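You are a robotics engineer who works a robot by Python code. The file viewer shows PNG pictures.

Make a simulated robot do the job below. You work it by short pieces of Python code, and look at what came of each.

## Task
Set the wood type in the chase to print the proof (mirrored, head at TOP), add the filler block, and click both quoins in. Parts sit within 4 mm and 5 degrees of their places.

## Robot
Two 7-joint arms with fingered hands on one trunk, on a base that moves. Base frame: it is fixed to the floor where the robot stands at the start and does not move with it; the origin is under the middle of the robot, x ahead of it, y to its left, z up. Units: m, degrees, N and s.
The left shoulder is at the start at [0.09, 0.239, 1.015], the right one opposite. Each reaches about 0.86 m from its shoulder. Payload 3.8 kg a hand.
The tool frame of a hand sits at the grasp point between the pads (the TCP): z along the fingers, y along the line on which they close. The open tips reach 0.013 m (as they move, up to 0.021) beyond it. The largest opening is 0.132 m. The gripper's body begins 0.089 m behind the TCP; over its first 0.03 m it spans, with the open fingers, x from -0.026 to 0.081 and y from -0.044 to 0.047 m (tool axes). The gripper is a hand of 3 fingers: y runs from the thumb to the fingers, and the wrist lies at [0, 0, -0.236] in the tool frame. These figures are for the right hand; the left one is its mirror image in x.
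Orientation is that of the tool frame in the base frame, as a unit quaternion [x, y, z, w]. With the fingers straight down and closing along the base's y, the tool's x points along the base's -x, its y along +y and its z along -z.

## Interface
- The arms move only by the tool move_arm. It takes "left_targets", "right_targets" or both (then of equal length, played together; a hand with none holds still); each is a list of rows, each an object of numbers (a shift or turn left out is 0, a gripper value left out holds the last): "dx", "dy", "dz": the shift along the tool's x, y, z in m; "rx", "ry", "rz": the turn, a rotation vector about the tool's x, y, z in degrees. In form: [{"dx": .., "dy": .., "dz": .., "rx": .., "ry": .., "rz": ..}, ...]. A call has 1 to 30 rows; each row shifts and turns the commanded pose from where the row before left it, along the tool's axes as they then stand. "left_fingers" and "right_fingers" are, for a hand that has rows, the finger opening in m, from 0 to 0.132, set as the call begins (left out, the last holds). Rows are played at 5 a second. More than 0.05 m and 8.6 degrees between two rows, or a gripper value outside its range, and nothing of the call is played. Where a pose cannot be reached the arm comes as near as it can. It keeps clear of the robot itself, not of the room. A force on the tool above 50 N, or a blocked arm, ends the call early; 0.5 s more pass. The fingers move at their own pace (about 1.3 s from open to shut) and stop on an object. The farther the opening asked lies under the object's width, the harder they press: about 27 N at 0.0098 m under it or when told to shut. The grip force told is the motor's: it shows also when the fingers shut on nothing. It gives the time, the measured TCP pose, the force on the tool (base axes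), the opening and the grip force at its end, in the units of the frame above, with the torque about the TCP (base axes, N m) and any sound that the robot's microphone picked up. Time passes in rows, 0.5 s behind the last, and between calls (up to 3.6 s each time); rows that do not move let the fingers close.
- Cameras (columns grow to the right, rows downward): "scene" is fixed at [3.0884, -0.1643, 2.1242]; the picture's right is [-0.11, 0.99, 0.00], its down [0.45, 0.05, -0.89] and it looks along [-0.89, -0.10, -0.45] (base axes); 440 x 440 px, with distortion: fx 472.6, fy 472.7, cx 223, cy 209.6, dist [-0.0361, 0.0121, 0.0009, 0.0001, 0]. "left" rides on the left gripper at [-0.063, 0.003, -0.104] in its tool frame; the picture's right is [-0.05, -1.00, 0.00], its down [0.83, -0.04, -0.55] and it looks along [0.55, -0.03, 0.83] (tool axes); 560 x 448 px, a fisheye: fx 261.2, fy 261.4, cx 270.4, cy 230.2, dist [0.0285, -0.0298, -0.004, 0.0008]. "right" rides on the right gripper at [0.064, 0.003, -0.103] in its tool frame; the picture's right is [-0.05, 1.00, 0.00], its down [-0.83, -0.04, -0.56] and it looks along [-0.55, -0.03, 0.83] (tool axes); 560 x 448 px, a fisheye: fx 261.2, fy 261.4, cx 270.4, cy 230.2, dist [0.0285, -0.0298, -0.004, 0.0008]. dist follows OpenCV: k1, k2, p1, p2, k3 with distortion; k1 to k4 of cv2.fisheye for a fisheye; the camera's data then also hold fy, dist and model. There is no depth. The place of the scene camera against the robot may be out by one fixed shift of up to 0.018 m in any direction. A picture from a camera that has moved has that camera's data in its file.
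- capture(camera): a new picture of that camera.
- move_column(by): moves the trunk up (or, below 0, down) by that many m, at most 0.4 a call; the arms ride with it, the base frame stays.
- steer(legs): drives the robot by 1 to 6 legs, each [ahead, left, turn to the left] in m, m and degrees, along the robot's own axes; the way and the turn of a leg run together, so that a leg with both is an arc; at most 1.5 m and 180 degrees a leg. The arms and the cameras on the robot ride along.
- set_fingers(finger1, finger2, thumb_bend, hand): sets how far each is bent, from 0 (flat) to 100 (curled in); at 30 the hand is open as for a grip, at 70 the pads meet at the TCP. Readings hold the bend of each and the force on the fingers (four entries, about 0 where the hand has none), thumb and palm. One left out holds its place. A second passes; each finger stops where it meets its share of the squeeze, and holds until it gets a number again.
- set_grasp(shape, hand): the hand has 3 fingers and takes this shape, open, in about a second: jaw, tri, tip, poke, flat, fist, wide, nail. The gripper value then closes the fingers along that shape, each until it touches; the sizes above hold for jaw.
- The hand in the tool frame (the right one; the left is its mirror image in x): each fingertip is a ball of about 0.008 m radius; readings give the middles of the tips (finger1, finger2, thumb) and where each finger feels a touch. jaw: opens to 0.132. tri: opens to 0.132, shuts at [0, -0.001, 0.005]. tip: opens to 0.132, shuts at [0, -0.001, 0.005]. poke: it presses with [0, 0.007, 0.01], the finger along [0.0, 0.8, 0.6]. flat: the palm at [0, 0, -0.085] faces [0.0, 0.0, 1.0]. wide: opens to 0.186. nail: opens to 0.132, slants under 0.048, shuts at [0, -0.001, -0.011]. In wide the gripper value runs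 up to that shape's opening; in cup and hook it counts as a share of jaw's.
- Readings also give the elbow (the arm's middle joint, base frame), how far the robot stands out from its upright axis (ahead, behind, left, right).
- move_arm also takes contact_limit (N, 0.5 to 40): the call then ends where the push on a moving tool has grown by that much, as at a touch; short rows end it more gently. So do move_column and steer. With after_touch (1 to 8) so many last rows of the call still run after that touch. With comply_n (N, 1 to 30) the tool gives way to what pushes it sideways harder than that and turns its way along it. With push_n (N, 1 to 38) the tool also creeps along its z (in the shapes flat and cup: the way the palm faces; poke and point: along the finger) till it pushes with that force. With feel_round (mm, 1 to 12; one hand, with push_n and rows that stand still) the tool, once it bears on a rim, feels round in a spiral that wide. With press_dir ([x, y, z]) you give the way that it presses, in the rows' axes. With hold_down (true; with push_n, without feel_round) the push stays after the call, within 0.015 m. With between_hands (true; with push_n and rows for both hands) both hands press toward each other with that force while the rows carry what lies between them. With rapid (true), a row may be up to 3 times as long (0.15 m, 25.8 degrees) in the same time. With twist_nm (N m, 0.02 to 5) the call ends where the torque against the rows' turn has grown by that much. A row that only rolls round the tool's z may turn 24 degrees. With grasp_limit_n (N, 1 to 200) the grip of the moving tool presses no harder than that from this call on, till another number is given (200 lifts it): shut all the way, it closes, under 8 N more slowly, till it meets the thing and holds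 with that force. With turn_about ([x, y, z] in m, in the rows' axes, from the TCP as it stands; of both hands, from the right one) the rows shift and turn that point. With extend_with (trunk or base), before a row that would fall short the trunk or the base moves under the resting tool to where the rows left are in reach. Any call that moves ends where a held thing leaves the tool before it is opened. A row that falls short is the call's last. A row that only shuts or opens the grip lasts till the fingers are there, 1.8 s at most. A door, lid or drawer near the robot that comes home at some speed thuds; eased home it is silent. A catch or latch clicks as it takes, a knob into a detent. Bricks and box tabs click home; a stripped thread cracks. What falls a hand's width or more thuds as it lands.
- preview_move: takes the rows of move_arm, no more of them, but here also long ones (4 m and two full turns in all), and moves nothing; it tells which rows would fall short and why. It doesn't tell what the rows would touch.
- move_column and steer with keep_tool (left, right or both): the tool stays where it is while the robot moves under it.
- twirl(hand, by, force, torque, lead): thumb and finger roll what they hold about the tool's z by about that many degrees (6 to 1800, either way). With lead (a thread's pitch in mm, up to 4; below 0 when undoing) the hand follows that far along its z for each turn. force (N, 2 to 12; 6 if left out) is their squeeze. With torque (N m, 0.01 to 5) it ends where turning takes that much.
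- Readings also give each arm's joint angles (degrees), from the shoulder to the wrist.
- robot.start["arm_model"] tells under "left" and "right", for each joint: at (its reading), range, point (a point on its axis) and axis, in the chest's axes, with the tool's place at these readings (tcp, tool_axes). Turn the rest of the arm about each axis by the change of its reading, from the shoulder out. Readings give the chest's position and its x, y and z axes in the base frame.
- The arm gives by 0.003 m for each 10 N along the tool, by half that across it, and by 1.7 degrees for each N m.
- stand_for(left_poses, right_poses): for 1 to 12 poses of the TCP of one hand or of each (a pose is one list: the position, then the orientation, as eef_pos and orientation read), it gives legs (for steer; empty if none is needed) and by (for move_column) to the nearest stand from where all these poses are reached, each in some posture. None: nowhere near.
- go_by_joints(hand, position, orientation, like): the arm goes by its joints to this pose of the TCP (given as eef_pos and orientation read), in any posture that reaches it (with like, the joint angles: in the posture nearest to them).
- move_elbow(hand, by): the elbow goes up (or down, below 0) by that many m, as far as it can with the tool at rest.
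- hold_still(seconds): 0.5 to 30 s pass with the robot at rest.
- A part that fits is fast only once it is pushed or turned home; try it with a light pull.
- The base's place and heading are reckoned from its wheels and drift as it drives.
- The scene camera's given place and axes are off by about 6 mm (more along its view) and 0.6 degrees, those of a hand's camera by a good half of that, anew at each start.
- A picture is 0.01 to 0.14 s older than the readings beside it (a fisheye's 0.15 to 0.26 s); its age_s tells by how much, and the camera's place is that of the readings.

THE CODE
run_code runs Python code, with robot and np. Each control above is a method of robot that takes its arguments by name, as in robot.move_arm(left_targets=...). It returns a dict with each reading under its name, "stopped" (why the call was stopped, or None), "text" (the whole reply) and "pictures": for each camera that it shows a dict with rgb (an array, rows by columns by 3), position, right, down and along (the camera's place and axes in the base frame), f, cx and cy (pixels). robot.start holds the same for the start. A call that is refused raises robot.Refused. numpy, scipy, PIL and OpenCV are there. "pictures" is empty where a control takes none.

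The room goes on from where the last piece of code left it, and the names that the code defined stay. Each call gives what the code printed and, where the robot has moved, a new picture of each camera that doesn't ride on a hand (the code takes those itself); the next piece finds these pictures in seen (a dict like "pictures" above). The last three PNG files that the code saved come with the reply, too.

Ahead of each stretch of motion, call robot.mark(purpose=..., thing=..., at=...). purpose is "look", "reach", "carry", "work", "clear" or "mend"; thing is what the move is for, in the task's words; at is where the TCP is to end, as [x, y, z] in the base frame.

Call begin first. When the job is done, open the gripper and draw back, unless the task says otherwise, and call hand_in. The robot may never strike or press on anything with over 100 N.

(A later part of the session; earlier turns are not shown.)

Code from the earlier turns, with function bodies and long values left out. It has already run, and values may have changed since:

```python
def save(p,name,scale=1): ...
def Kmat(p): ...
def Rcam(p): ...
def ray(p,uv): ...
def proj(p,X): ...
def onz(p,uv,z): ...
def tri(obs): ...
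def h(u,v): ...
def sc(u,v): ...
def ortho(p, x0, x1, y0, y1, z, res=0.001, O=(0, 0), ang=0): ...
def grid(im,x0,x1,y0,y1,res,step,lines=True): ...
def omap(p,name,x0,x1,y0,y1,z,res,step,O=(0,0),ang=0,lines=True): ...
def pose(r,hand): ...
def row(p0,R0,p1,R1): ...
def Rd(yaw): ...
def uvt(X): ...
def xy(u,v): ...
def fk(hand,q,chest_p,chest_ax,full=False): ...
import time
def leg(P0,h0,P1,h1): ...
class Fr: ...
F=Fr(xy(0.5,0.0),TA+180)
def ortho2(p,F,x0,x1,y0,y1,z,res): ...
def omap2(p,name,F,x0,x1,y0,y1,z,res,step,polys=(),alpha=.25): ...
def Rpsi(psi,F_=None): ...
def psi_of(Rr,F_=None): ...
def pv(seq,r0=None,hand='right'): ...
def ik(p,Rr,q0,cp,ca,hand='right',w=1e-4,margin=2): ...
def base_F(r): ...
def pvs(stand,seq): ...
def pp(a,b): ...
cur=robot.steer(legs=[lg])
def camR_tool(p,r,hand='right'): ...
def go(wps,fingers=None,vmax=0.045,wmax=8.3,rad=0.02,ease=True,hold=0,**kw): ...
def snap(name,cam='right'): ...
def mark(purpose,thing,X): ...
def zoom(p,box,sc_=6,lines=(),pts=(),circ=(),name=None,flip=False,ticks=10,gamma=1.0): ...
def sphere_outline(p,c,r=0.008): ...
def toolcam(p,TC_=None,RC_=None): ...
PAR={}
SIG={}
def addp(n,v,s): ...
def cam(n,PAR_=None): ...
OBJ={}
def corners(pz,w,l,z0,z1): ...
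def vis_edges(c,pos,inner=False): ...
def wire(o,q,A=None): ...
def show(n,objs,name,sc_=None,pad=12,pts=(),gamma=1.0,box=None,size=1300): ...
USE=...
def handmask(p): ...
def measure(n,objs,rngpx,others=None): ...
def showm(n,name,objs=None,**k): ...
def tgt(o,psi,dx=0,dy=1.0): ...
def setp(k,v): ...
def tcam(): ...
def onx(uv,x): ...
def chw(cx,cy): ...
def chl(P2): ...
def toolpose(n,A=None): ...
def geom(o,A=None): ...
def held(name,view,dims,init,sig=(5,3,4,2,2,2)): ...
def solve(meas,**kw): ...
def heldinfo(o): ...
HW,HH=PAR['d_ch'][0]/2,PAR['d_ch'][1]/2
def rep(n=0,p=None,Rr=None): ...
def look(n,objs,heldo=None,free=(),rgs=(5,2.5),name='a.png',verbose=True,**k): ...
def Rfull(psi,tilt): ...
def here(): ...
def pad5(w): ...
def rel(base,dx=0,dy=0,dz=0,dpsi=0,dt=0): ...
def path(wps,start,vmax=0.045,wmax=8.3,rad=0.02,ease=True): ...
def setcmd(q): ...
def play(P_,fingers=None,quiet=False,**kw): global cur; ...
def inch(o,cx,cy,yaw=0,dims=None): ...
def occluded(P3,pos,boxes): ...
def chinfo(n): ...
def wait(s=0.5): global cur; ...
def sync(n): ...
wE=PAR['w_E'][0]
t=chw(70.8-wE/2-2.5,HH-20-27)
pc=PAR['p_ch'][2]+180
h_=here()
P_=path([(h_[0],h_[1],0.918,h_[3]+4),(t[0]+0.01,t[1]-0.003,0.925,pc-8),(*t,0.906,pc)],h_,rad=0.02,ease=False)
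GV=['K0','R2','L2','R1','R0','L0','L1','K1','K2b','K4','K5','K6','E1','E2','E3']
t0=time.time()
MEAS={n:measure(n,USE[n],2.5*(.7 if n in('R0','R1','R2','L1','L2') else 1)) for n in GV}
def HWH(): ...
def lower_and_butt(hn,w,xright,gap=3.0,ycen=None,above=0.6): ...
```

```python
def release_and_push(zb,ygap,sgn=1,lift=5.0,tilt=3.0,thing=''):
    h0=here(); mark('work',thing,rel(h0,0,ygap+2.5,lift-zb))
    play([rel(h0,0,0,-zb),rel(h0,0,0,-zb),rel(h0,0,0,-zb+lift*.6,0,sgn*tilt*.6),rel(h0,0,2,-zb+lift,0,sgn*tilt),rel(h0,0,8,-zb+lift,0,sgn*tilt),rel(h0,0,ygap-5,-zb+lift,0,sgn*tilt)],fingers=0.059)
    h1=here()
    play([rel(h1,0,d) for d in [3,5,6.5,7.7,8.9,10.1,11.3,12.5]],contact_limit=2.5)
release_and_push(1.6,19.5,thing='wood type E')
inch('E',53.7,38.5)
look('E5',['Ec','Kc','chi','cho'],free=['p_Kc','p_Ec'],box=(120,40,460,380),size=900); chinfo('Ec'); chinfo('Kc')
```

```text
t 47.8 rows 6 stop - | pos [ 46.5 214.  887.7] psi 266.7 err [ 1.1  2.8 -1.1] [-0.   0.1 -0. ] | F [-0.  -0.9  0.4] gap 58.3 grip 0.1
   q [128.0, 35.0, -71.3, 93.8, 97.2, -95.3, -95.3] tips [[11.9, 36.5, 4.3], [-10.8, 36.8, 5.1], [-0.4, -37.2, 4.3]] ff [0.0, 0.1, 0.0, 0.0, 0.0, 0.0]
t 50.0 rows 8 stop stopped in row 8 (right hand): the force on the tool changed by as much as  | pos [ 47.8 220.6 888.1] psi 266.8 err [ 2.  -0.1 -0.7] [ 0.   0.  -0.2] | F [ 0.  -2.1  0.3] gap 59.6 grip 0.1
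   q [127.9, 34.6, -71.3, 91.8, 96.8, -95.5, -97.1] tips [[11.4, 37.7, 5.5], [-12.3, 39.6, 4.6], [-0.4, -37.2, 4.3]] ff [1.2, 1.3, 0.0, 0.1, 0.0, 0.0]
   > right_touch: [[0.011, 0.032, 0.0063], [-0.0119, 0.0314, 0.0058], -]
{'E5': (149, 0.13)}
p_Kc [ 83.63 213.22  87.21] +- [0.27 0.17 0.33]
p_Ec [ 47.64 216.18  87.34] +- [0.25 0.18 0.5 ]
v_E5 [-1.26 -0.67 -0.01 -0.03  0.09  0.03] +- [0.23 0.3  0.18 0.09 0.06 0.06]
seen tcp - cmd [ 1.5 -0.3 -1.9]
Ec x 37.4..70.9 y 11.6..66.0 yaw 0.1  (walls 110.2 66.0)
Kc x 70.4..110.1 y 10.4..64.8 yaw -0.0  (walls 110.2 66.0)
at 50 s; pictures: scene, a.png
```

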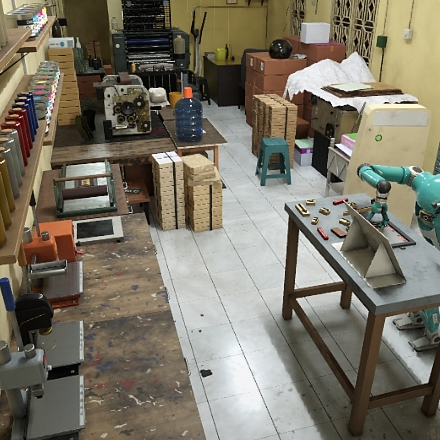

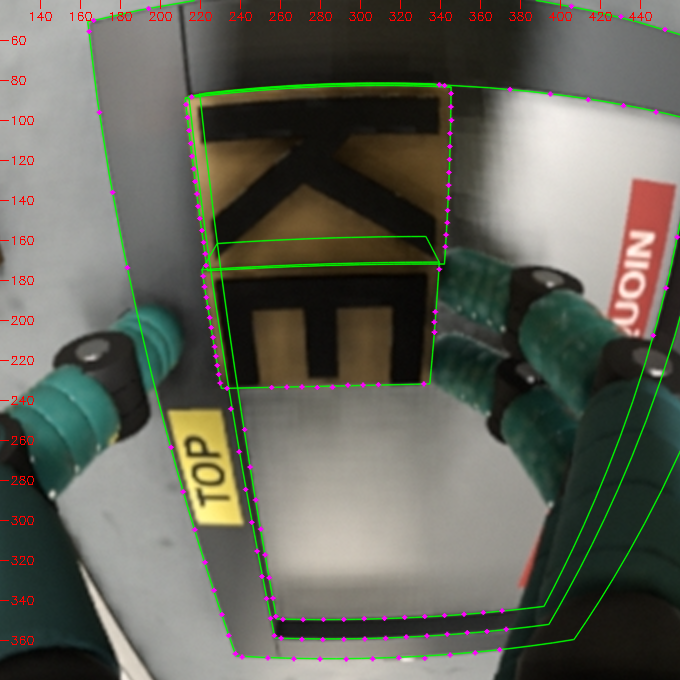

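```python
def fly_to(o,ps,z=0.908,fingers=0.068,zc=0.925,first=True,dx=0):
    h0=here(); g=tgt(o,ps,dx,0.6); P0=[]
    if first: P0=[rel(h0,0,-2,0.5)]; h0=P0[0]
    up=[h0[0],h0[1],zc-0.004,h0[3],0]; d=g-np.array(h0[:2]); d=d/np.linalg.norm(d)
    P_=path([up,(*(g-0.01*d),zc,ps+np.sign(h0[3]-ps)*min(4,abs(h0[3]-ps))),(*g,z,ps)],h0,rad=0.018)
    P_=np.r_[np.array(P0).reshape(-1,5),P_]; nh=min(3,30-len(P_))
    play(np.r_[P_,np.array([P_[-1]]*nh).reshape(-1,5)],fingers=fingers)
    if nh<3: wait()
ps=PAR['p_L'][2]+180
mark('reach','wood type L',(*tgt('L',ps),0.8795))
fly_to('L',ps)
look('L_0',['L','B','fill','F','rule','U'],free=['p_L','w_L'],box=(100,20,500,390),rgs=(7,4,2.5))
```

```text
t 52.7 rows 13 stop - | pos [173.  333.9 905.4] psi 207.8 err [ 0.7  2.4 -2.6] [ 0.1 -0.1  0. ] | F [0.9 0.4 0.3] gap 67.4 grip 0.0
   q [128.1, 43.0, -73.8, 69.3, 98.5, -98.7, -68.4] tips [[12.5, 41.0, 4.8], [-12.0, 41.5, 5.3], [-0.5, -42.4, 4.2]] ff [0.0, 0.1, 0.0, 0.1, 0.0, 0.0]
   > right_mean force: [-0.08, -0.47, -0.54]
{'L_0': (198, 0.19)}
p_L [172.23 330.87  27.59] +- [0.24 0.18 0.33]
w_L [31.35] +- [0.22]
v_L_0 [ 0.69  1.42 -0.39  0.03  0.05  0.05] +- [0.39 0.28 0.25 0.09 0.08 0.07]
seen tcp - cmd [-0.1  0.1 -1.5]
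at 53 s; pictures: scene, a.png
```

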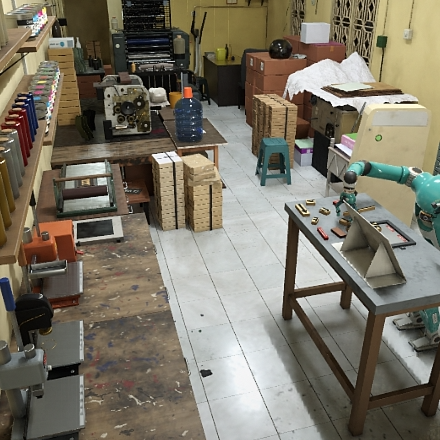

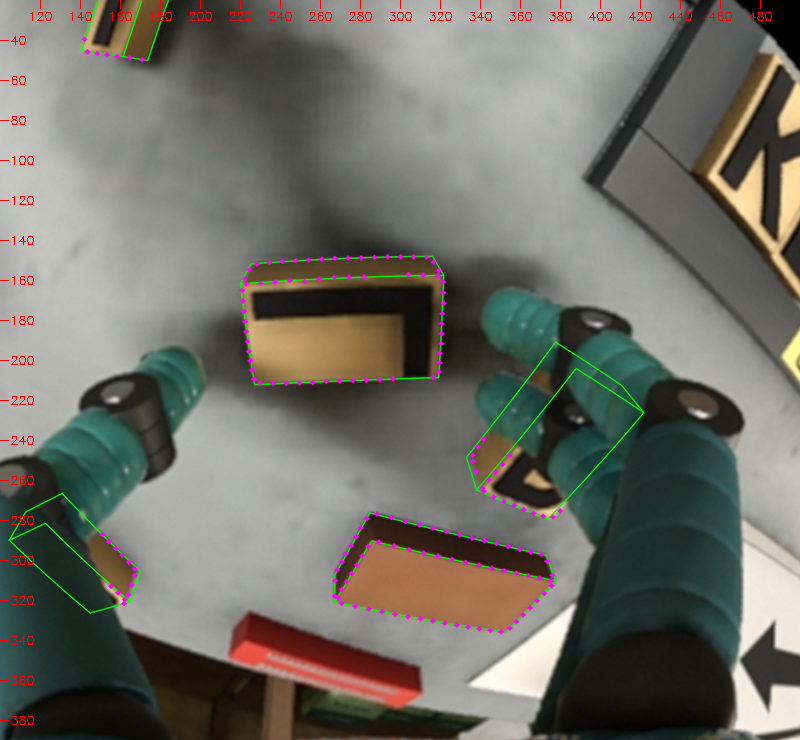

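```python
def intool(o,n):
    pt,Rt=toolpose(n); c=geom(o); return (c[:4].mean(0)-pt)@Rt*1000
def grab(o,n,ps,objs,z=0.8795,tol=2.0,dx=0,fingers=0.044,force=12,dy=0.5):
    sync(n); g=tgt(o,ps,dx,dy)
    go([(*g,0.902,ps),(*g,z,ps)],vmax=0.008,rad=0.003,hold=1)
    look(n+'d',[o]+objs,name=None,verbose=False,free=[]); e=intool(o,n+'d'); print('in tool',e.round(1))
    if abs(e[0]+dx)>tol or abs(cur['right_contact_force'][2])>2: print('not closing'); return False
    go([here()],fingers=fingers,grasp_limit_n=force,hold=1)
    held(o+'h',n+'g',OBJ[o]['dims'],(e[0],0,e[2],0,0,0),(3,.4,1.5,2,2,2))
    look(n+'g',[o+'h']+objs,o+'h',box=(130,100,450,320),size=900); return True
ok=grab('L','L_0',PAR['p_L'][2]+180,['B','fill','F'])
```

```text
t 54.0 rows 6 stop - | pos [173.9 330.4 879.4] psi 207.5 err [ 2.1 -0.2 -0.1] [ 0.2 -0.2  0. ] | F [-0.9 -0.3  0.2] gap 67.4 grip 0.1
   q [125.4, 43.4, -74.0, 71.8, 97.1, -96.5, -66.9] tips [[12.5, 41.0, 4.8], [-12.0, 41.5, 5.3], [-0.5, -42.4, 4.2]] ff [0.1, 0.0, 0.0, 0.1, 0.0, 0.0]
seen tcp - cmd [ 0.1 -0.4  1.5]
in tool [-0.4 -0.6  2.3]
t 55.4 rows 2 stop - | pos [173.7 330.4 879.7] psi 207.7 err [ 1.9 -0.3  0.2] [ 0.2 -0.2 -0.1] | F [0.9 0.1 0.1] gap 49.6 grip 12.2
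   q [125.5, 43.4, -74.0, 71.8, 97.1, -96.5, -67.0] tips [[11.3, 33.4, 5.2], [-12.9, 33.4, 5.3], [-0.5, -32.9, 4.5]] ff [5.1, 5.0, 0.0, 0.0, 10.1, 0.0]
   > right_mean force: [0.0, 0.1, -0.12]
   > right_touch: [[0.0122, 0.027, 0.0048], [-0.0119, 0.028, 0.0045], [-0.0004, -0.0269, 0.0038]]
{'L_0g': (128, 0.17)}
h_Lh [-1.06  0.05  1.16 -0.83 -0.07 -0.36] +- [0.24 0.22 0.48 1.13 0.53 0.55]
v_L_0g [ 0.37  0.68 -0.16 -0.05 -0.03  0.1 ] +- [0.54 0.49 0.59 0.11 0.11 0.11]
seen tcp - cmd [ 0.4  0.7 -1. ]
at 55 s; pictures: scene, a.png
```

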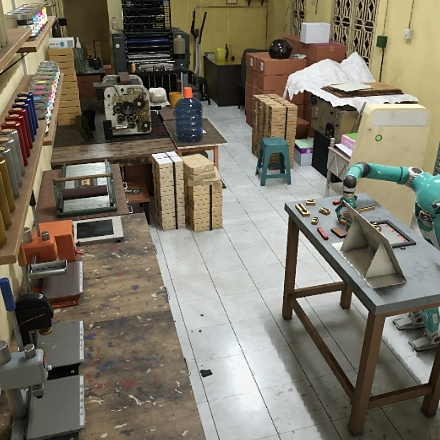

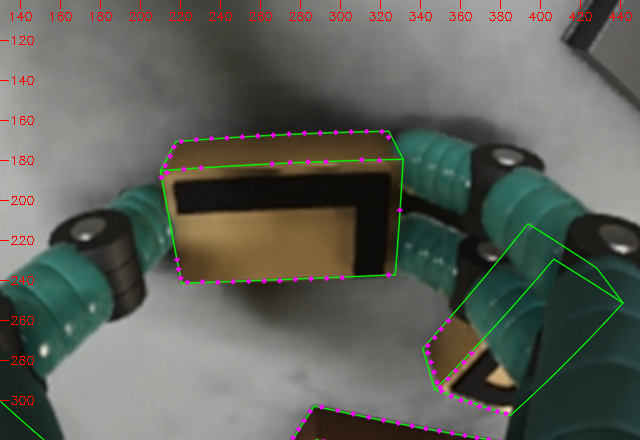

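```python
def carry(o,xright,others,thing,gap=3.0,pc=None,z=0.906):
    HW,HH=HWH(); w=PAR['w_'+o][0]; pc=PAR['p_ch'][2]+180 if pc is None else pc; hx=PAR['h_'+o+'h'][0]
    t=chw(xright-w/2-gap-hx*(1 if pc>180 else -1),HH-20.5-27)
    mark('carry',thing,(*t,0.882)); h_=here(); d=t-np.array(h_[:2]); d/=np.linalg.norm(d)
    P_=path([(h_[0],h_[1],0.918,h_[3]+np.sign(pc-h_[3])*3),(*(t-0.01*d),0.922,pc-np.sign(pc-h_[3])*3),(*t,z,pc)],h_,rad=0.02)
    nh=min(3,30-len(P_)); play(np.r_[P_,np.array([P_[-1]]*nh).reshape(-1,5)])
    if nh<3: wait()
    held(o+'h1',o+'_c',OBJ[o]['dims'],PAR['h_'+o+'h'],(1.5,.4,1,1.5,1.5,1.5))
    look(o+'_c',[o+'h1','chi','cho']+others,o+'h1',box=(100,0,480,390),rgs=(7,4,2.5),size=900,name='b.png'); return heldinfo(o+'h1')
def butt(o,xright,others,**k):
    sync(o+'_c'); lower_and_butt(o+'h1',PAR['w_'+o][0],xright,**k)
    held(o+'h2',o+'_b',OBJ[o]['dims'],PAR['h_'+o+'h1'],(1,.4,1,1.5,1.5,1.5))
    look(o+'_b',[o+'h2','chi','cho']+others,o+'h2',box=(120,20,460,380),size=900); return heldinfo(o+'h2')
c,yw,zb=carry('L',37.4,['Kc','Ec'],'wood type L')
if abs(yw)<2 and 17<zb<27: c,yw,zb=butt('L',37.4,['Kc','Ec'])
```

```text
t 57.9 rows 12 stop - | pos [ 14.2 199.1 904.7] psi 267.2 err [ 1.9  1.6 -1.3] [0.2 0.2 0. ] | F [ 0.4 -0.5  0. ] gap 49.8 grip 12.2
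   q [129.8, 29.2, -68.9, 87.9, 99.9, -98.5, -94.9] tips [[11.3, 33.4, 5.2], [-12.9, 33.4, 5.3], [-0.5, -32.9, 4.5]] ff [5.3, 5.4, 0.1, 0.0, 10.8, 0.1]
   > right_mean force: [0.36, 0.26, -0.2]
   > right_touch: [[0.0124, 0.027, 0.0054], [-0.0118, 0.0273, 0.0044], [-0.0001, -0.0275, 0.0044]]
{'L_c': (208, 0.15)}
h_Lh1 [-1.32  0.12  1.55 -0.71 -0.19 -0.23] +- [0.36 0.2  0.39 1.02 1.36 0.55]
v_L_c [-0.4   0.26 -0.52 -0.03  0.06 -0.04] +- [0.2  0.23 0.15 0.08 0.06 0.05]
seen tcp - cmd [ 1.1  0.7 -1.1]
Lh1 bottom x 3.7..35.2 y -8.3..46.2 centre [19.4 18.9] yaw 0.15 above bed [22.  22.1 22.7 22.6]
Lh1 bottom x 3.7..35.2 y -8.3..46.2 centre [19.4 18.9] yaw 0.15 above bed [22.  22.1 22.7 22.6]
t 60.9 rows 12 stop stopped in row 12 (right hand): the force on the tool changed by as much as | pos [ 16.5 197.6 884.2] psi 267.2 err [-0.  -0.1  0.7] [ 0.1  0.  -0.1] | F [-1.7  0.1 -0.2] gap 49.6 grip 12.5
   q [127.7, 29.6, -70.6, 89.9, 98.5, -96.2, -94.2] tips [[11.3, 33.4, 5.2], [-12.9, 33.4, 5.3], [-0.5, -32.9, 4.5]] ff [5.5, 5.5, 0.0, 0.1, 11.0, 0.1]
   > right_touch: [[0.0124, 0.027, 0.0047], [-0.0111, 0.0274, 0.0049], [-0.0003, -0.0272, 0.0037]]
{'L_b': (194, 0.18)}
h_Lh2 [-1.49  0.02  1.62 -0.57 -0.67 -0.67] +- [0.39 0.2  0.46 0.99 1.3  0.63]
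v_L_b [ 0.01  1.2   0.03  0.08 -0.08 -0.11] +- [0.17 0.19 0.13 0.08 0.06 0.05]
seen tcp - cmd [-0.6 -1.2 -0.1]
Lh2 bottom x 5.8..37.6 y -9.9..44.8 centre [21.7 17.5] yaw 0.53 above bed [0.4 0.8 1.2 0.9]
at 61 s; pictures: scene, b.png, a.png
```

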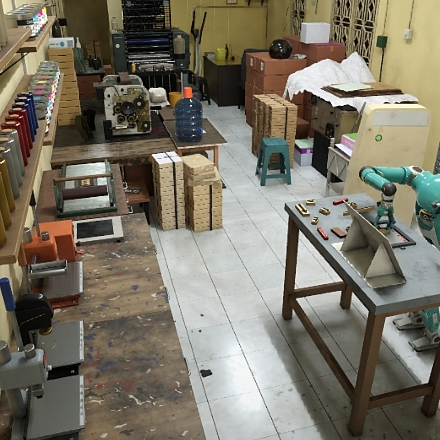

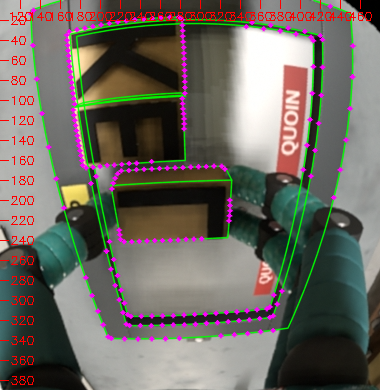

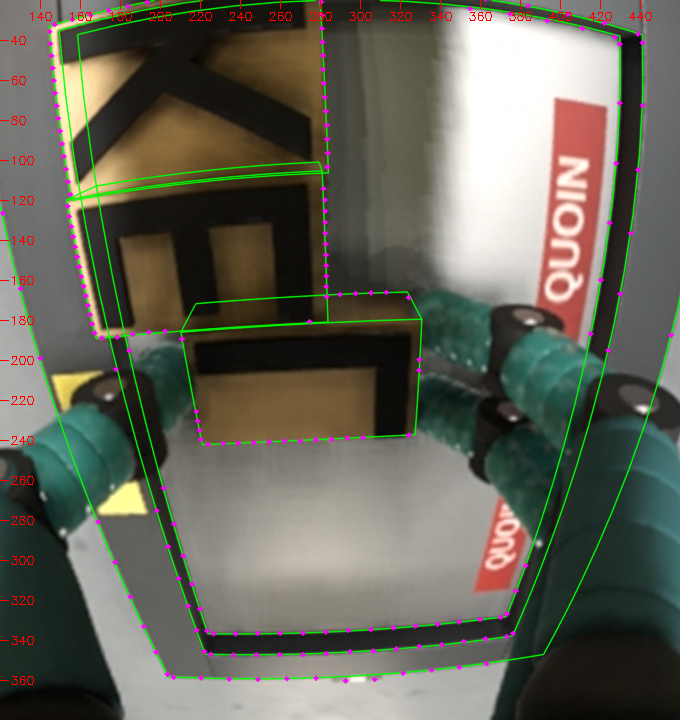

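```python
def release_and_push(zb,ygap,sgn=1,lift=5.0,tilt=3.0,thing=''):
    h0=here(); mark('work',thing,rel(h0,0,ygap+2.5,lift-zb))
    play([rel(h0,0,0,-zb),rel(h0,0,0,-zb),rel(h0,0,0,-zb+lift*.6,0,sgn*tilt*.6),rel(h0,0,2,-zb+lift,0,sgn*tilt),rel(h0,0,9,-zb+lift,0,sgn*tilt),rel(h0,0,ygap-3,-zb+lift,0,sgn*tilt)],fingers=0.059,quiet=True)
    h1=here()
    play([rel(h1,0,d) for d in [3,5,6.5,8,9.5,11,12.5]],contact_limit=2.0)
release_and_push(0.7,21.2,lift=4.2,thing='wood type L')
inch('L',21.7,38.5)
look('L_p',['Lc','Ec','Kc','chi','cho'],free=['p_Kc','p_Ec','p_Lc'],box=(120,20,460,380),size=900,name='b.png',verbose=False); [chinfo(k) for k in ['Lc','Ec','Kc']]
if geom('Lc') is not None and chl(geom('Lc'))[:,1].max()>63.5:
    PAR['w_U'][:]=38; PAR['p_U'][:]=(328.5,365.5,27)
    ps=PAR['p_U'][2]+180
    mark('reach','wood type U',(*tgt('U',ps),0.8795)); fly_to('U',ps)
    look('U_0',['U','F','arrow','rule','A'],free=['p_U','w_U'],box=(100,20,500,390),rgs=(9,4,2.5))
```

```text
t 64.7 rows 7 stop stopped in row 5 (right hand): the force on the tool changed by as much as  | pos [ 17.4 221.3 887.4] psi 267.1 err [-0.2  0.   0.4] [ 0.2  0.2 -0. ] | F [ 0.2 -3.4 -0.5] gap 60.0 grip 0.1
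   q [128.4, 29.2, -71.0, 86.9, 95.5, -96.0, -97.0] tips [[12.2, 38.9, 5.2], [-12.1, 38.9, 5.4], [-0.4, -37.6, 4.1]] ff [1.1, 1.1, 0.0, 0.1, 0.0, 0.1]
   > right_touch: [[0.0116, 0.0323, 0.0065], [-0.0121, 0.0321, 0.0058], -]
seen tcp - cmd [-0.3  0.7  0.8]
Lc x 5.7..37.9 y 11.1..66.0 yaw 0.8  (walls 110.2 66.0)
Ec x 36.9..70.5 y 11.5..66.0 yaw -0.3  (walls 110.2 66.0)
Kc x 70.6..110.2 y 10.3..64.7 yaw 0.0  (walls 110.2 66.0)
t 67.7 rows 14 stop - | pos [329.3 365.5 907.9] psi 207.2 err [ 1.4  0.3 -0.1] [-0.1  0.  -0.2] | F [0.  0.3 0. ] gap 67.5 grip 0.1
   q [123.2, 54.2, -72.2, 60.2, 95.2, -100.5, -89.1] tips [[12.5, 42.4, 4.9], [-11.6, 43.1, 4.9], [0.1, -42.8, 4.5]] ff [0.0, 0.1, 0.1, 0.0, 0.0, 0.1]
   > right_mean force: [0.21, -0.48, -0.19]
{'U_0': (206, 0.25)}
p_U [327.94 366.51  27.36] +- [0.22 0.27 0.75]
w_U [33.7] +- [0.62]
v_U_0 [ 1.23  0.51 -0.1   0.16  0.08  0.19] +- [0.29 0.3  0.17 0.08 0.08 0.05]
seen tcp - cmd [-0.4  0.6  0.7]
at 68 s; pictures: scene, b.png, a.png
```

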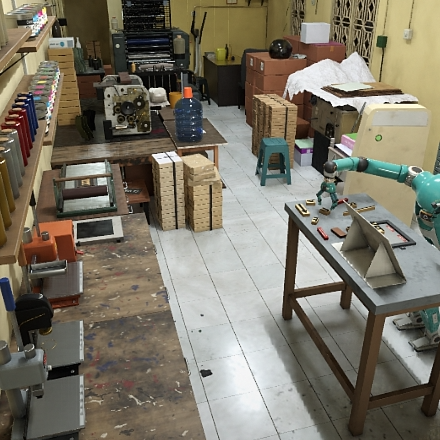

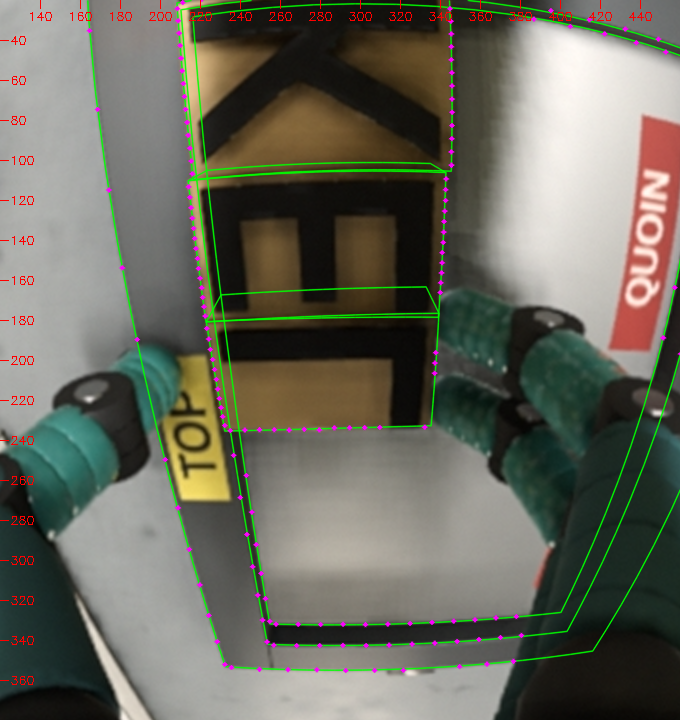

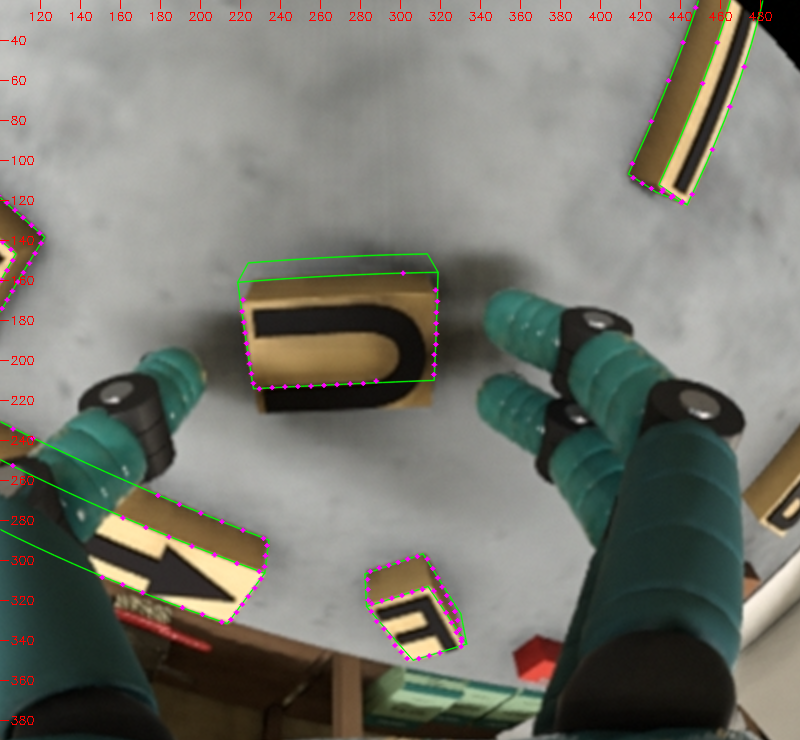

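```python
def from_corners(n,o,uvs,headdir):
    X=onz(cam(n),uvs,(PAR['zt'][0]+OBJ[o]['dims'](PAR)[2])/1000)[:,:2]*1000; c=X.mean(0)
    a=np.radians(headdir); e=np.array([np.cos(a),np.sin(a)]); rr=np.array([e[1],-e[0]])
    w=2*np.abs((X-c)@rr).mean(); l=2*np.abs((X-c)@e).mean(); print(o,c.round(1),w.round(1),l.round(1)); return c,w
c,w=from_corners('U_0','U',[(221,171),(318,166),(316,223),(228,227)],27.3)
setp('p_U',(*c,27.3)); setp('w_U',[w])
look('U_0',['U','F','arrow','rule','A'],free=['p_U','w_U'],box=(180,120,380,260),rgs=(3,2.5),size=900)
```

```text
U [324.5 373.3] 37.0 54.1
{'U_0': (235, 0.24)}
p_U [324.48 373.2   27.33] +- [0.19 0.21 0.33]
w_U [37.09] +- [0.37]
v_U_0 [ 1.21  0.52 -0.07  0.17  0.08  0.19] +- [0.29 0.3  0.17 0.08 0.08 0.05]
seen tcp - cmd [-0.4  0.6  0.7]
at 68 s; pictures: a.png
```

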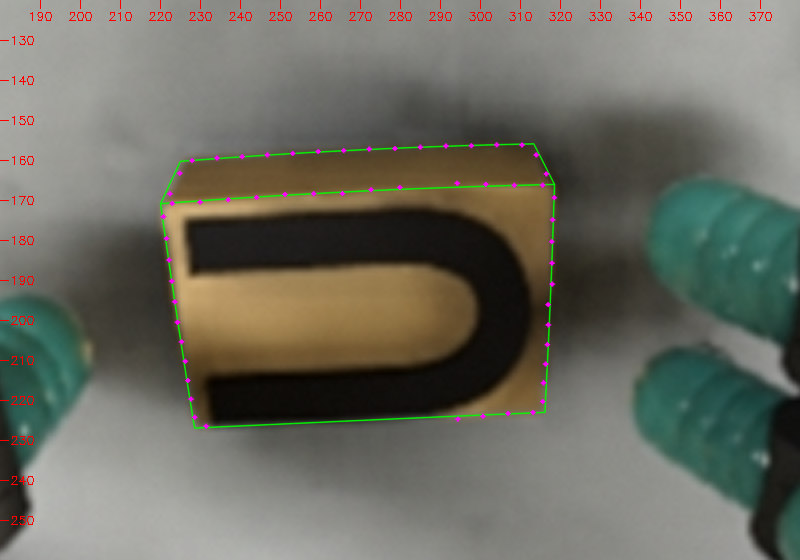

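```python
ok=grab('U','U_0',PAR['p_U'][2]+180,['F','arrow','rule'],tol=3,z=0.879)
if ok and cur['right_finger_gap']>0.047 and min(cur['right_finger forces'][:2])>2:
    c,yw,zb=carry('U',6.0,['Kc','Ec','Lc'],'wood type U')
    if abs(yw)<2 and 17<zb<27: c,yw,zb=butt('U',6.0,['Ec','Lc'])
```

```text
t 69.2 rows 7 stop - | pos [324.2 374.1 880.4] psi 207.2 err [0.1 1.2 1.4] [-0.  -0.   0.1] | F [ 0.7 -0.6  0.6] gap 67.5 grip 0.1
   q [120.6, 52.6, -72.3, 59.1, 93.8, -97.9, -89.5] tips [[12.5, 42.4, 4.9], [-11.6, 43.1, 4.9], [0.1, -42.8, 4.5]] ff [0.1, 0.0, 0.0, 0.0, 0.1, 0.1]
seen tcp - cmd [0.3 0.4 2.9]
in tool [ 0.3 -0.1  3.2]
t 70.6 rows 2 stop - | pos [324.  374.1 880.4] psi 207.2 err [0.  1.1 1.4] [-0.  -0.   0.1] | F [-0.   0.2  0.2] gap 49.8 grip 12.1
   q [120.6, 52.6, -72.3, 59.1, 93.8, -97.9, -89.5] tips [[12.4, 34.3, 4.6], [-12.2, 33.5, 5.4], [-0.8, -32.6, 3.9]] ff [5.1, 5.1, 0.0, 0.1, 10.1, 0.0]
   > right_mean force: [-0.05, 0.05, -0.05]
   > right_touch: [[0.0116, 0.0272, 0.0045], [-0.0108, 0.0267, 0.0047], [-0.0006, -0.027, 0.0036]]
{'U_0g': (148, 0.33)}
h_Uh [ 0.11 -0.02  1.35 -0.71 -0.18 -0.19] +- [0.19 0.17 0.42 1.02 0.51 0.44]
v_U_0g [ 0.19  1.01 -1.2   0.11  0.02 -0.  ] +- [0.31 0.38 0.25 0.1  0.09 0.07]
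seen tcp - cmd [0.3 0.3 0.8]
t 73.5 rows 14 stop - | pos [-21.9 200.1 905.2] psi 266.9 err [ 1.2  0.9 -0.8] [0.1 0.  0.3] | F [-0.4 -0.2  0.2] gap 49.8 grip 11.5
   q [131.7, 23.0, -69.0, 81.0, 99.2, -98.5, -95.1] tips [[12.4, 34.3, 4.6], [-12.2, 33.5, 5.4], [-0.8, -32.6, 3.9]] ff [5.3, 5.3, 0.0, 0.1, 10.5, 0.0]
   > right_mean force: [0.09, 0.5, -0.53]
   > right_touch: [[0.0118, 0.0271, 0.0051], [-0.0111, 0.0276, 0.0055], [0.0, -0.0272, 0.0048]]
{'U_c': (172, 0.14)}
h_Uh1 [-0.18 -0.02  1.71 -1.03 -0.17 -0.03] +- [0.33 0.17 0.42 0.99 1.28 0.47]
v_U_c [ 0.19  0.26 -0.2  -0.1   0.02 -0.  ] +- [0.27 0.24 0.16 0.09 0.07 0.07]
seen tcp - cmd [-0.5  0.6 -0.7]
Uh1 bottom x -35.1..2.2 y -8.5..46.1 centre [-16.5  18.8] yaw -0.25 above bed [22.1 22.3 23.1 22.9]
Uh1 bottom x -35.1..2.2 y -8.5..46.1 centre [-16.5  18.8] yaw -0.25 above bed [22.1 22.3 23.1 22.9]
t 76.3 rows 12 stop stopped in row 12 (right hand): the force on the tool changed by as much as | pos [-18.4 200.5 884. ] psi 266.9 err [0.1 1.2 0.2] [0.1 0.  0.4] | F [-1.3 -0.2  0.1] gap 49.9 grip 11.7
   q [129.4, 23.5, -69.8, 83.1, 97.4, -97.1, -94.6] tips [[12.4, 34.3, 4.6], [-12.2, 33.5, 5.4], [-0.8, -32.6, 3.9]] ff [5.5, 5.5, 0.0, 0.0, 10.7, 0.0]
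   > right_touch: [[0.0119, 0.0274, 0.005], [-0.0122, 0.0273, 0.0042], [0.0, -0.0275, 0.003]]
{'U_b': (151, 0.22)}
h_Uh2 [-0.57 -0.08  1.57 -0.65  0.22 -0.35] +- [0.24 0.18 0.41 1.03 0.98 0.53]
v_U_b [ 1.42  0.4  -1.04 -0.01  0.01 -0.09] +- [0.36 0.22 0.14 0.08 0.07 0.07]
seen tcp - cmd [-0.9  0.6  0.2]
Uh2 bottom x -31.2..6.0 y -8.0..46.4 centre [-12.6  19.2] yaw 0.13 above bed [1.2 1.2 1.7 1.7]
at 76 s; pictures: scene, b.png, a.png
```

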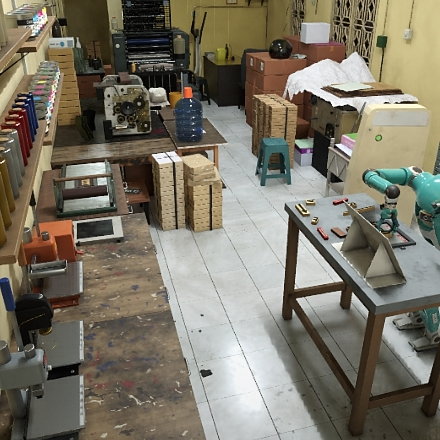

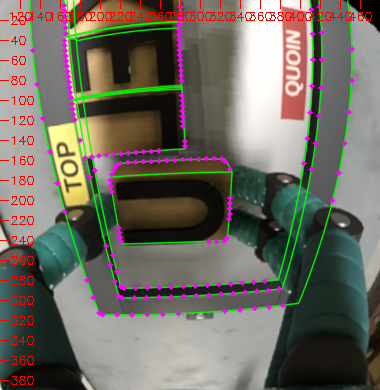

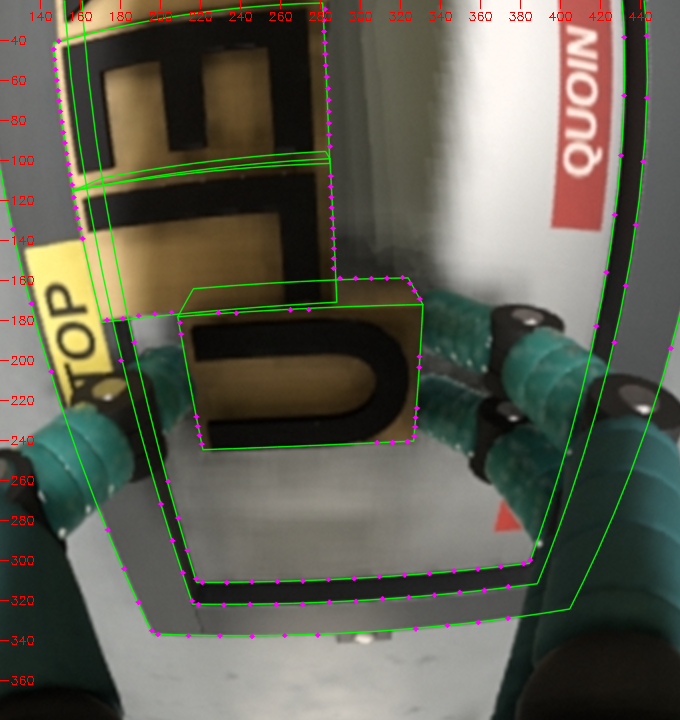

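```python
release_and_push(1.3,19.6,lift=4.2,thing='wood type U')
inch('U',-12.6,38.5)
look('U_p',['Uc','Lc','Ec','chi','cho'],free=['p_Uc','p_Ec','p_Lc'],box=(120,20,460,380),size=900,name='b.png',verbose=False); [chinfo(k) for k in ['Uc','Lc','Ec']]
ps=PAR['p_A'][2]+180; g=tgt('A',ps); print(g,ps)
pv([(*here()[:2],0.925,267),(*g,0.922,ps),(*g,0.908,ps),(*g,0.879,ps)])
print(F.l(fk('right',cur['right_joint angles'],cur['chest position'],cur['chest axes'],True)[2][1]))
```

```text
t 79.5 rows 7 stop stopped in row 5 (right hand): the force on the tool changed by as much as  | pos [-17.2 223.3 888.5] psi 267.0 err [ 0.1 -0.   1.8] [ 0.1 -0.   0.4] | F [-0.4 -1.9  0.5] gap 59.9 grip 0.0
   q [130.0, 23.2, -70.2, 80.1, 94.7, -96.8, -97.4] tips [[12.0, 37.2, 4.5], [-12.6, 39.2, 5.0], [0.4, -37.2, 4.1]] ff [1.1, 1.1, 0.1, 0.0, 0.1, 0.0]
   > right_touch: [[0.0109, 0.0322, 0.0059], [-0.0117, 0.0326, 0.0055], -]
seen tcp - cmd [-0.3  0.4  1. ]
Uc x -30.9..6.6 y 11.3..65.9 yaw -0.4  (walls 110.2 66.0)
Lc x 5.8..37.6 y 11.4..66.0 yaw 0.5  (walls 110.2 66.0)
Ec x 37.6..71.0 y 11.6..66.0 yaw -0.0  (walls 110.2 66.0)
[0.4565 0.3958] 248.13578728161266
[0, 1, 2, 3] every row is in reach
[ 0.2915 -0.1871  1.0308]
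at 79 s; pictures: scene, b.png
```

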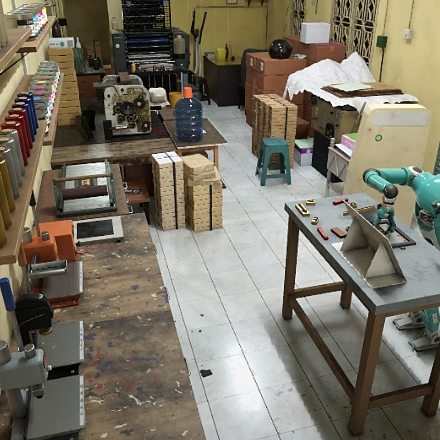

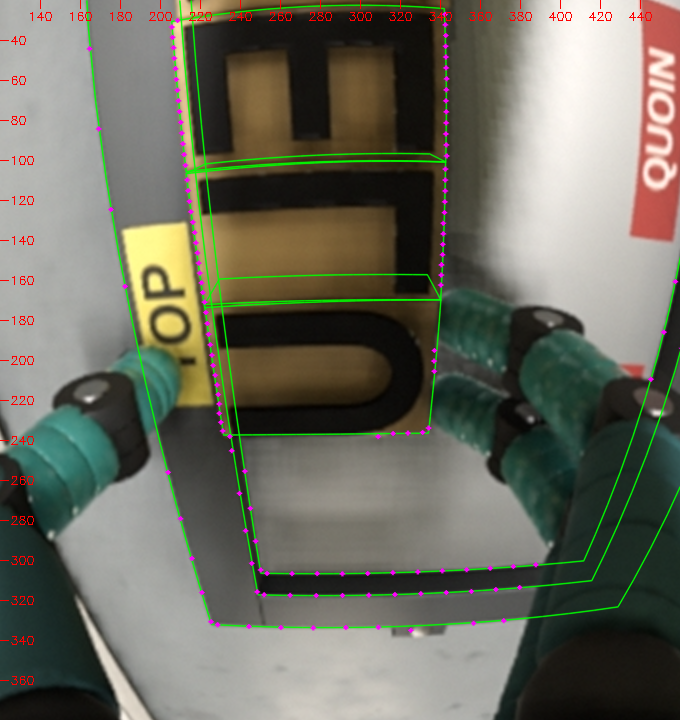

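```python
mark('reach','wood type A',(*g,0.879)); fly_to('A',ps,zc=0.922)
look('A_0',['A','arrow','F'],free=['p_A','w_A'],box=(100,20,500,390),rgs=(6,4,2.5))
```

```text
t 83.1 rows 17 stop - | pos [456.  394.9 909.9] psi 248.2 err [-0.7 -1.3  1.9] [ 0.2 -0.1 -0. ] | F [-0.3  0.1  0.5] gap 67.4 grip 0.0
   q [123.2, 50.6, -67.9, 28.3, 85.1, -102.4, -159.1] tips [[12.2, 42.9, 5.6], [-12.4, 42.0, 4.7], [0.5, -43.3, 3.7]] ff [0.1, 0.0, 0.0, 0.0, 0.2, 0.1]
   > right_mean force: [-0.14, 0.1, 0.09]
{'A_0': (144, 0.16)}
p_A [456.81 395.29  67.6 ] +- [0.7  0.32 0.28]
w_A [42.34] +- [0.23]
v_A_0 [-1.22  0.39  0.18 -0.    0.06  0.  ] +- [0.88 0.47 0.43 0.11 0.09 0.09]
seen tcp - cmd [-0.2 -2.2  2.1]
at 83 s; pictures: scene, a.png
```

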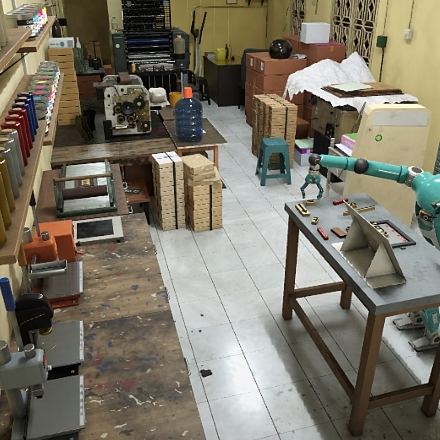

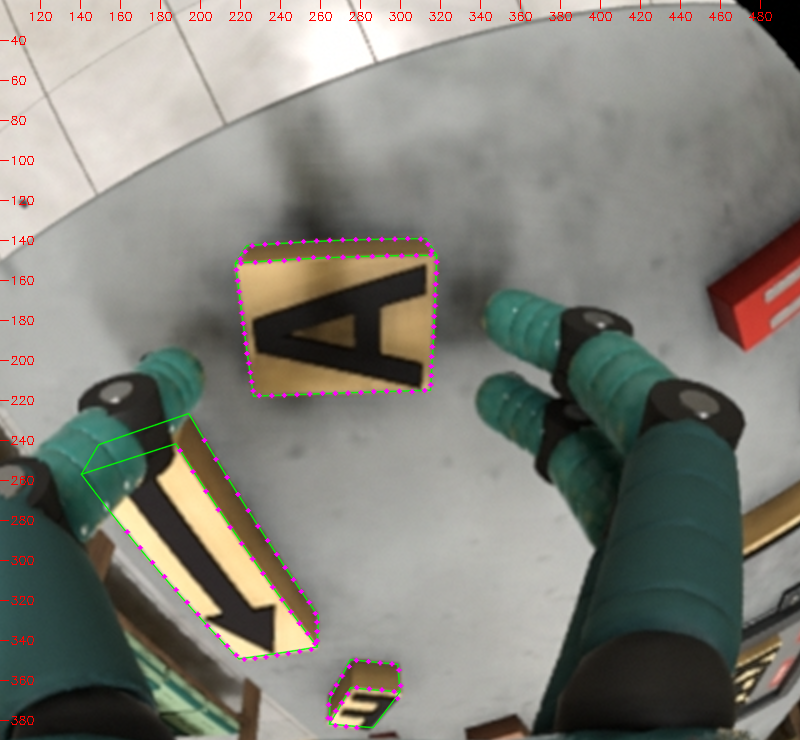

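```python
ok=grab('A','A_0',PAR['p_A'][2]+180,['F','arrow'],tol=3.5,z=0.879)
if ok and cur['right_finger_gap']>0.047 and min(cur['right_finger forces'][:2])>2:
    c,yw,zb=carry('A',-30.8,['Uc','Ec','Lc'],'wood type A')
    if abs(yw)<2 and 17<zb<27: c,yw,zb=butt('A',-30.8,['Uc','Lc'])
```

```text
t 84.4 rows 6 stop - | pos [456.7 397.3 879.2] psi 247.5 err [0.1 2.4 0.2] [ 0.2 -0.1  0.1] | F [-0.3  0.   0.3] gap 67.4 grip 0.0
   q [119.4, 51.5, -66.8, 32.1, 85.1, -99.8, -156.5] tips [[12.2, 42.9, 5.6], [-12.4, 42.0, 4.7], [0.5, -43.3, 3.7]] ff [0.0, 0.0, 0.1, 0.0, 0.0, 0.1]
seen tcp - cmd [-0.3  0.8  2.8]
in tool [0.6 0.1 3. ]
t 85.9 rows 2 stop - | pos [456.9 397.2 879.2] psi 247.5 err [0.3 2.4 0.2] [ 0.2 -0.1  0.1] | F [0.5 0.1 0.4] gap 49.8 grip 11.8
   q [119.4, 51.5, -66.8, 32.1, 85.1, -99.8, -156.6] tips [[11.9, 32.8, 5.3], [-12.5, 32.6, 4.9], [0.1, -33.0, 4.1]] ff [5.4, 5.3, 0.0, 0.0, 10.6, 0.0]
   > right_mean force: [0.03, 0.07, 0.07]
   > right_touch: [[0.012, 0.0273, 0.0048], [-0.0112, 0.0274, 0.0052], [0.0003, -0.0268, 0.0034]]
{'A_0g': (120, 0.23)}
h_Ah [ 0.67  0.03  1.05 -0.31  0.36  0.02] +- [0.16 0.15 0.34 0.87 0.43 0.38]
v_A_0g [ 0.14  0.8   0.5  -0.   -0.04  0.01] +- [0.63 0.46 0.61 0.11 0.1  0.1 ]
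seen tcp - cmd [-0.5  1.5  0.1]
t 89.6 rows 18 stop - | pos [-62.5 205.1 905.1] psi 267.2 err [ 0.5  3.9 -0.9] [-0. -0.  0.] | F [-0.1 -0.9 -0.7] gap 49.5 grip 12.7
   q [132.5, 15.4, -68.0, 71.6, 96.8, -99.2, -97.1] tips [[11.9, 32.8, 5.3], [-12.5, 32.6, 4.9], [0.1, -33.0, 4.1]] ff [5.2, 5.2, 0.0, 0.0, 10.3, 0.0]
   > right_mean force: [0.3, -0.13, -0.57]
   > right_touch: [[0.0127, 0.0265, 0.0045], [-0.0106, 0.0266, 0.0049], [0.0004, -0.0268, 0.0042]]
{'A_c': (160, 0.19)}
h_Ah1 [ 0.54 -0.1   0.87  0.01 -0.    0.14] +- [0.26 0.15 0.33 0.83 0.95 0.4 ]
v_A_c [-0.34  1.17  1.15 -0.05  0.04 -0.01] +- [0.33 0.24 0.17 0.09 0.09 0.08]
seen tcp - cmd [ 0.3  1.5 -1. ]
Ah1 bottom x -76.3..-33.7 y -7.1..47.5 centre [-55.   20.2] yaw -0.27 above bed [23.2 23.3 23.1 23. ]
Ah1 bottom x -76.3..-33.7 y -7.1..47.5 centre [-55.   20.2] yaw -0.27 above bed [23.2 23.3 23.1 23. ]
t 92.6 rows 12 stop stopped in row 12 (right hand): the force on the tool changed by as much as | pos [-58.7 202.4 882.5] psi 267.2 err [ 0.1  1.6 -0.2] [-0.  -0.   0.3] | F [-0.4 -0.6 -0.7] gap 49.8 grip 11.5
   q [130.0, 16.0, -68.8, 74.4, 95.2, -97.7, -96.0] tips [[11.9, 32.8, 5.3], [-12.5, 32.6, 4.9], [0.1, -33.0, 4.1]] ff [5.4, 5.3, 0.1, 0.1, 10.6, 0.0]
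   > right_touch: [[0.0121, 0.0273, 0.005], [-0.0122, 0.027, 0.0051], [-0.0002, -0.0271, 0.0042]]
{'A_b': (139, 0.15)}
h_Ah2 [ 0.31 -0.25  1.12  0.28 -0.4   0.04] +- [0.32 0.17 0.37 0.85 1.2  0.45]
v_A_b [ 0.08 -0.2  -0.52  0.04  0.02 -0.02] +- [0.3  0.19 0.15 0.08 0.08 0.07]
seen tcp - cmd [-0.4  0.7 -0.1]
Ah2 bottom x -73.0..-30.5 y -7.9..46.6 centre [-51.8  19.4] yaw -0.16 above bed [0.3 0.8 0.5 0. ]
at 93 s; pictures: scene, b.png, a.png
```

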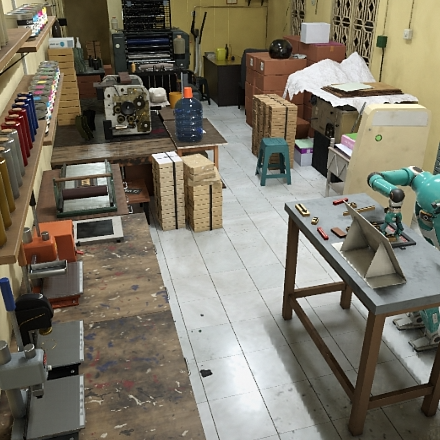

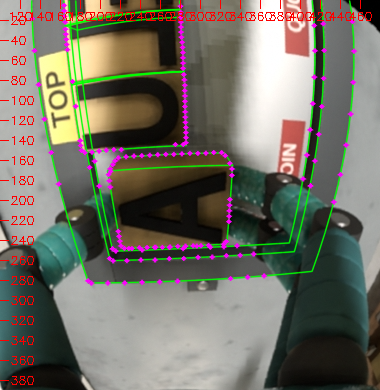

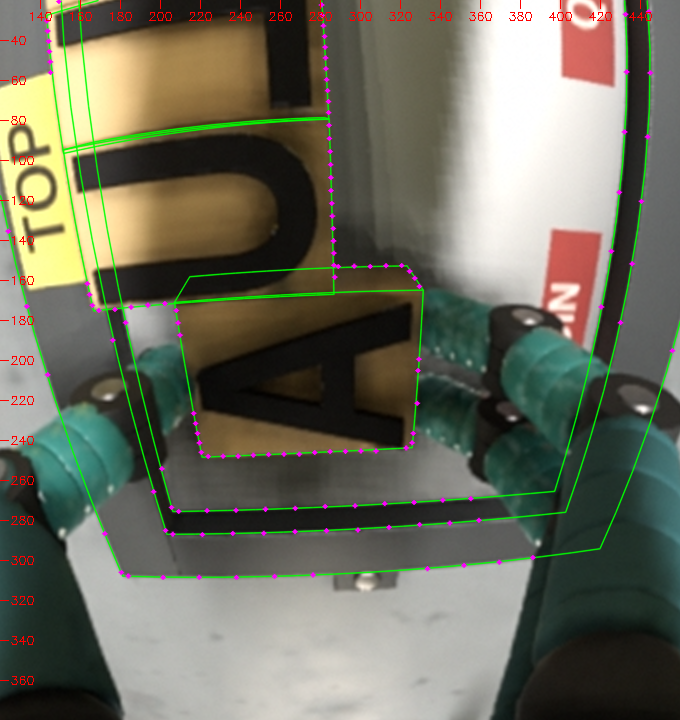

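```python
release_and_push(0.3,19.4,lift=4.7,thing='wood type A')
inch('A',-51.8,38.5)
look('A_p',['Ac','Uc','Lc','chi','cho'],free=['p_Uc','p_Ac','p_Lc'],box=(120,20,460,380),size=900,name='b.png',verbose=False); [chinfo(k) for k in ['Ac','Uc','Lc']]
if chl(geom('Ac'))[:,1].max()>63.5:
    ps=PAR['p_R'][2]-180; g=tgt('R',ps,2.5)
    mark('reach','wood type R',(*g,0.879)); fly_to('R',ps,dx=2.5)
    look('R_0',['R','q1','rule'],free=['p_R','w_R'],box=(100,20,500,390),rgs=(6,4,2.5))
```

```text
t 96.7 rows 7 stop stopped in row 6 (right hand): the force on the tool changed by as much as  | pos [-57.4 224.6 887.2] psi 267.5 err [ 0.3 -0.   0.1] [-0.   0.2 -0.1] | F [-0.2 -1.8  1. ] gap 59.5 grip 0.1
   q [130.9, 15.4, -69.4, 70.9, 92.7, -97.5, -99.4] tips [[12.1, 38.1, 5.0], [-12.0, 38.5, 5.4], [0.0, -37.6, 3.8]] ff [1.0, 1.0, 0.0, 0.1, 0.0, 0.0]
   > right_touch: [[0.0127, 0.0306, 0.0058], [-0.0113, 0.0311, 0.0065], -]
seen tcp - cmd [-0.   0.8 -0.2]
Ac x -73.1..-30.7 y 11.7..66.2 yaw -0.1  (walls 110.2 66.0)
Uc x -31.2..6.0 y 11.3..65.7 yaw -0.1  (walls 110.2 66.0)
Lc x 5.9..37.5 y 11.3..65.9 yaw 0.3  (walls 110.2 66.0)
t 102.4 rows 28 stop - | pos [343.9 184.5 910. ] psi 83.5 err [0.2 1.3 2. ] [-0.3 -0.  -0.1] | F [ 0.3 -0.3 -0.6] gap 67.5 grip 0.0
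   q [119.4, 83.9, -69.4, 113.2, 106.1, -95.9, 58.7] tips [[12.6, 41.5, 4.9], [-12.4, 41.9, 4.6], [0.8, -43.1, 4.9]] ff [0.0, 0.0, 0.0, 0.1, 0.1, 0.1]
   > right_mean force: [-0.04, -0.1, -0.23]
{'R_0': (127, 0.21)}
p_R [345.98 181.93 263.76] +- [0.17 0.3  0.33]
w_R [36.21] +- [0.22]
v_R_0 [-0.1   0.5   1.14  0.01  0.02 -0.02] +- [0.33 0.42 0.26 0.1  0.11 0.08]
seen tcp - cmd [0.3 1.  1.4]
at 102 s; pictures: scene, b.png, a.png
```

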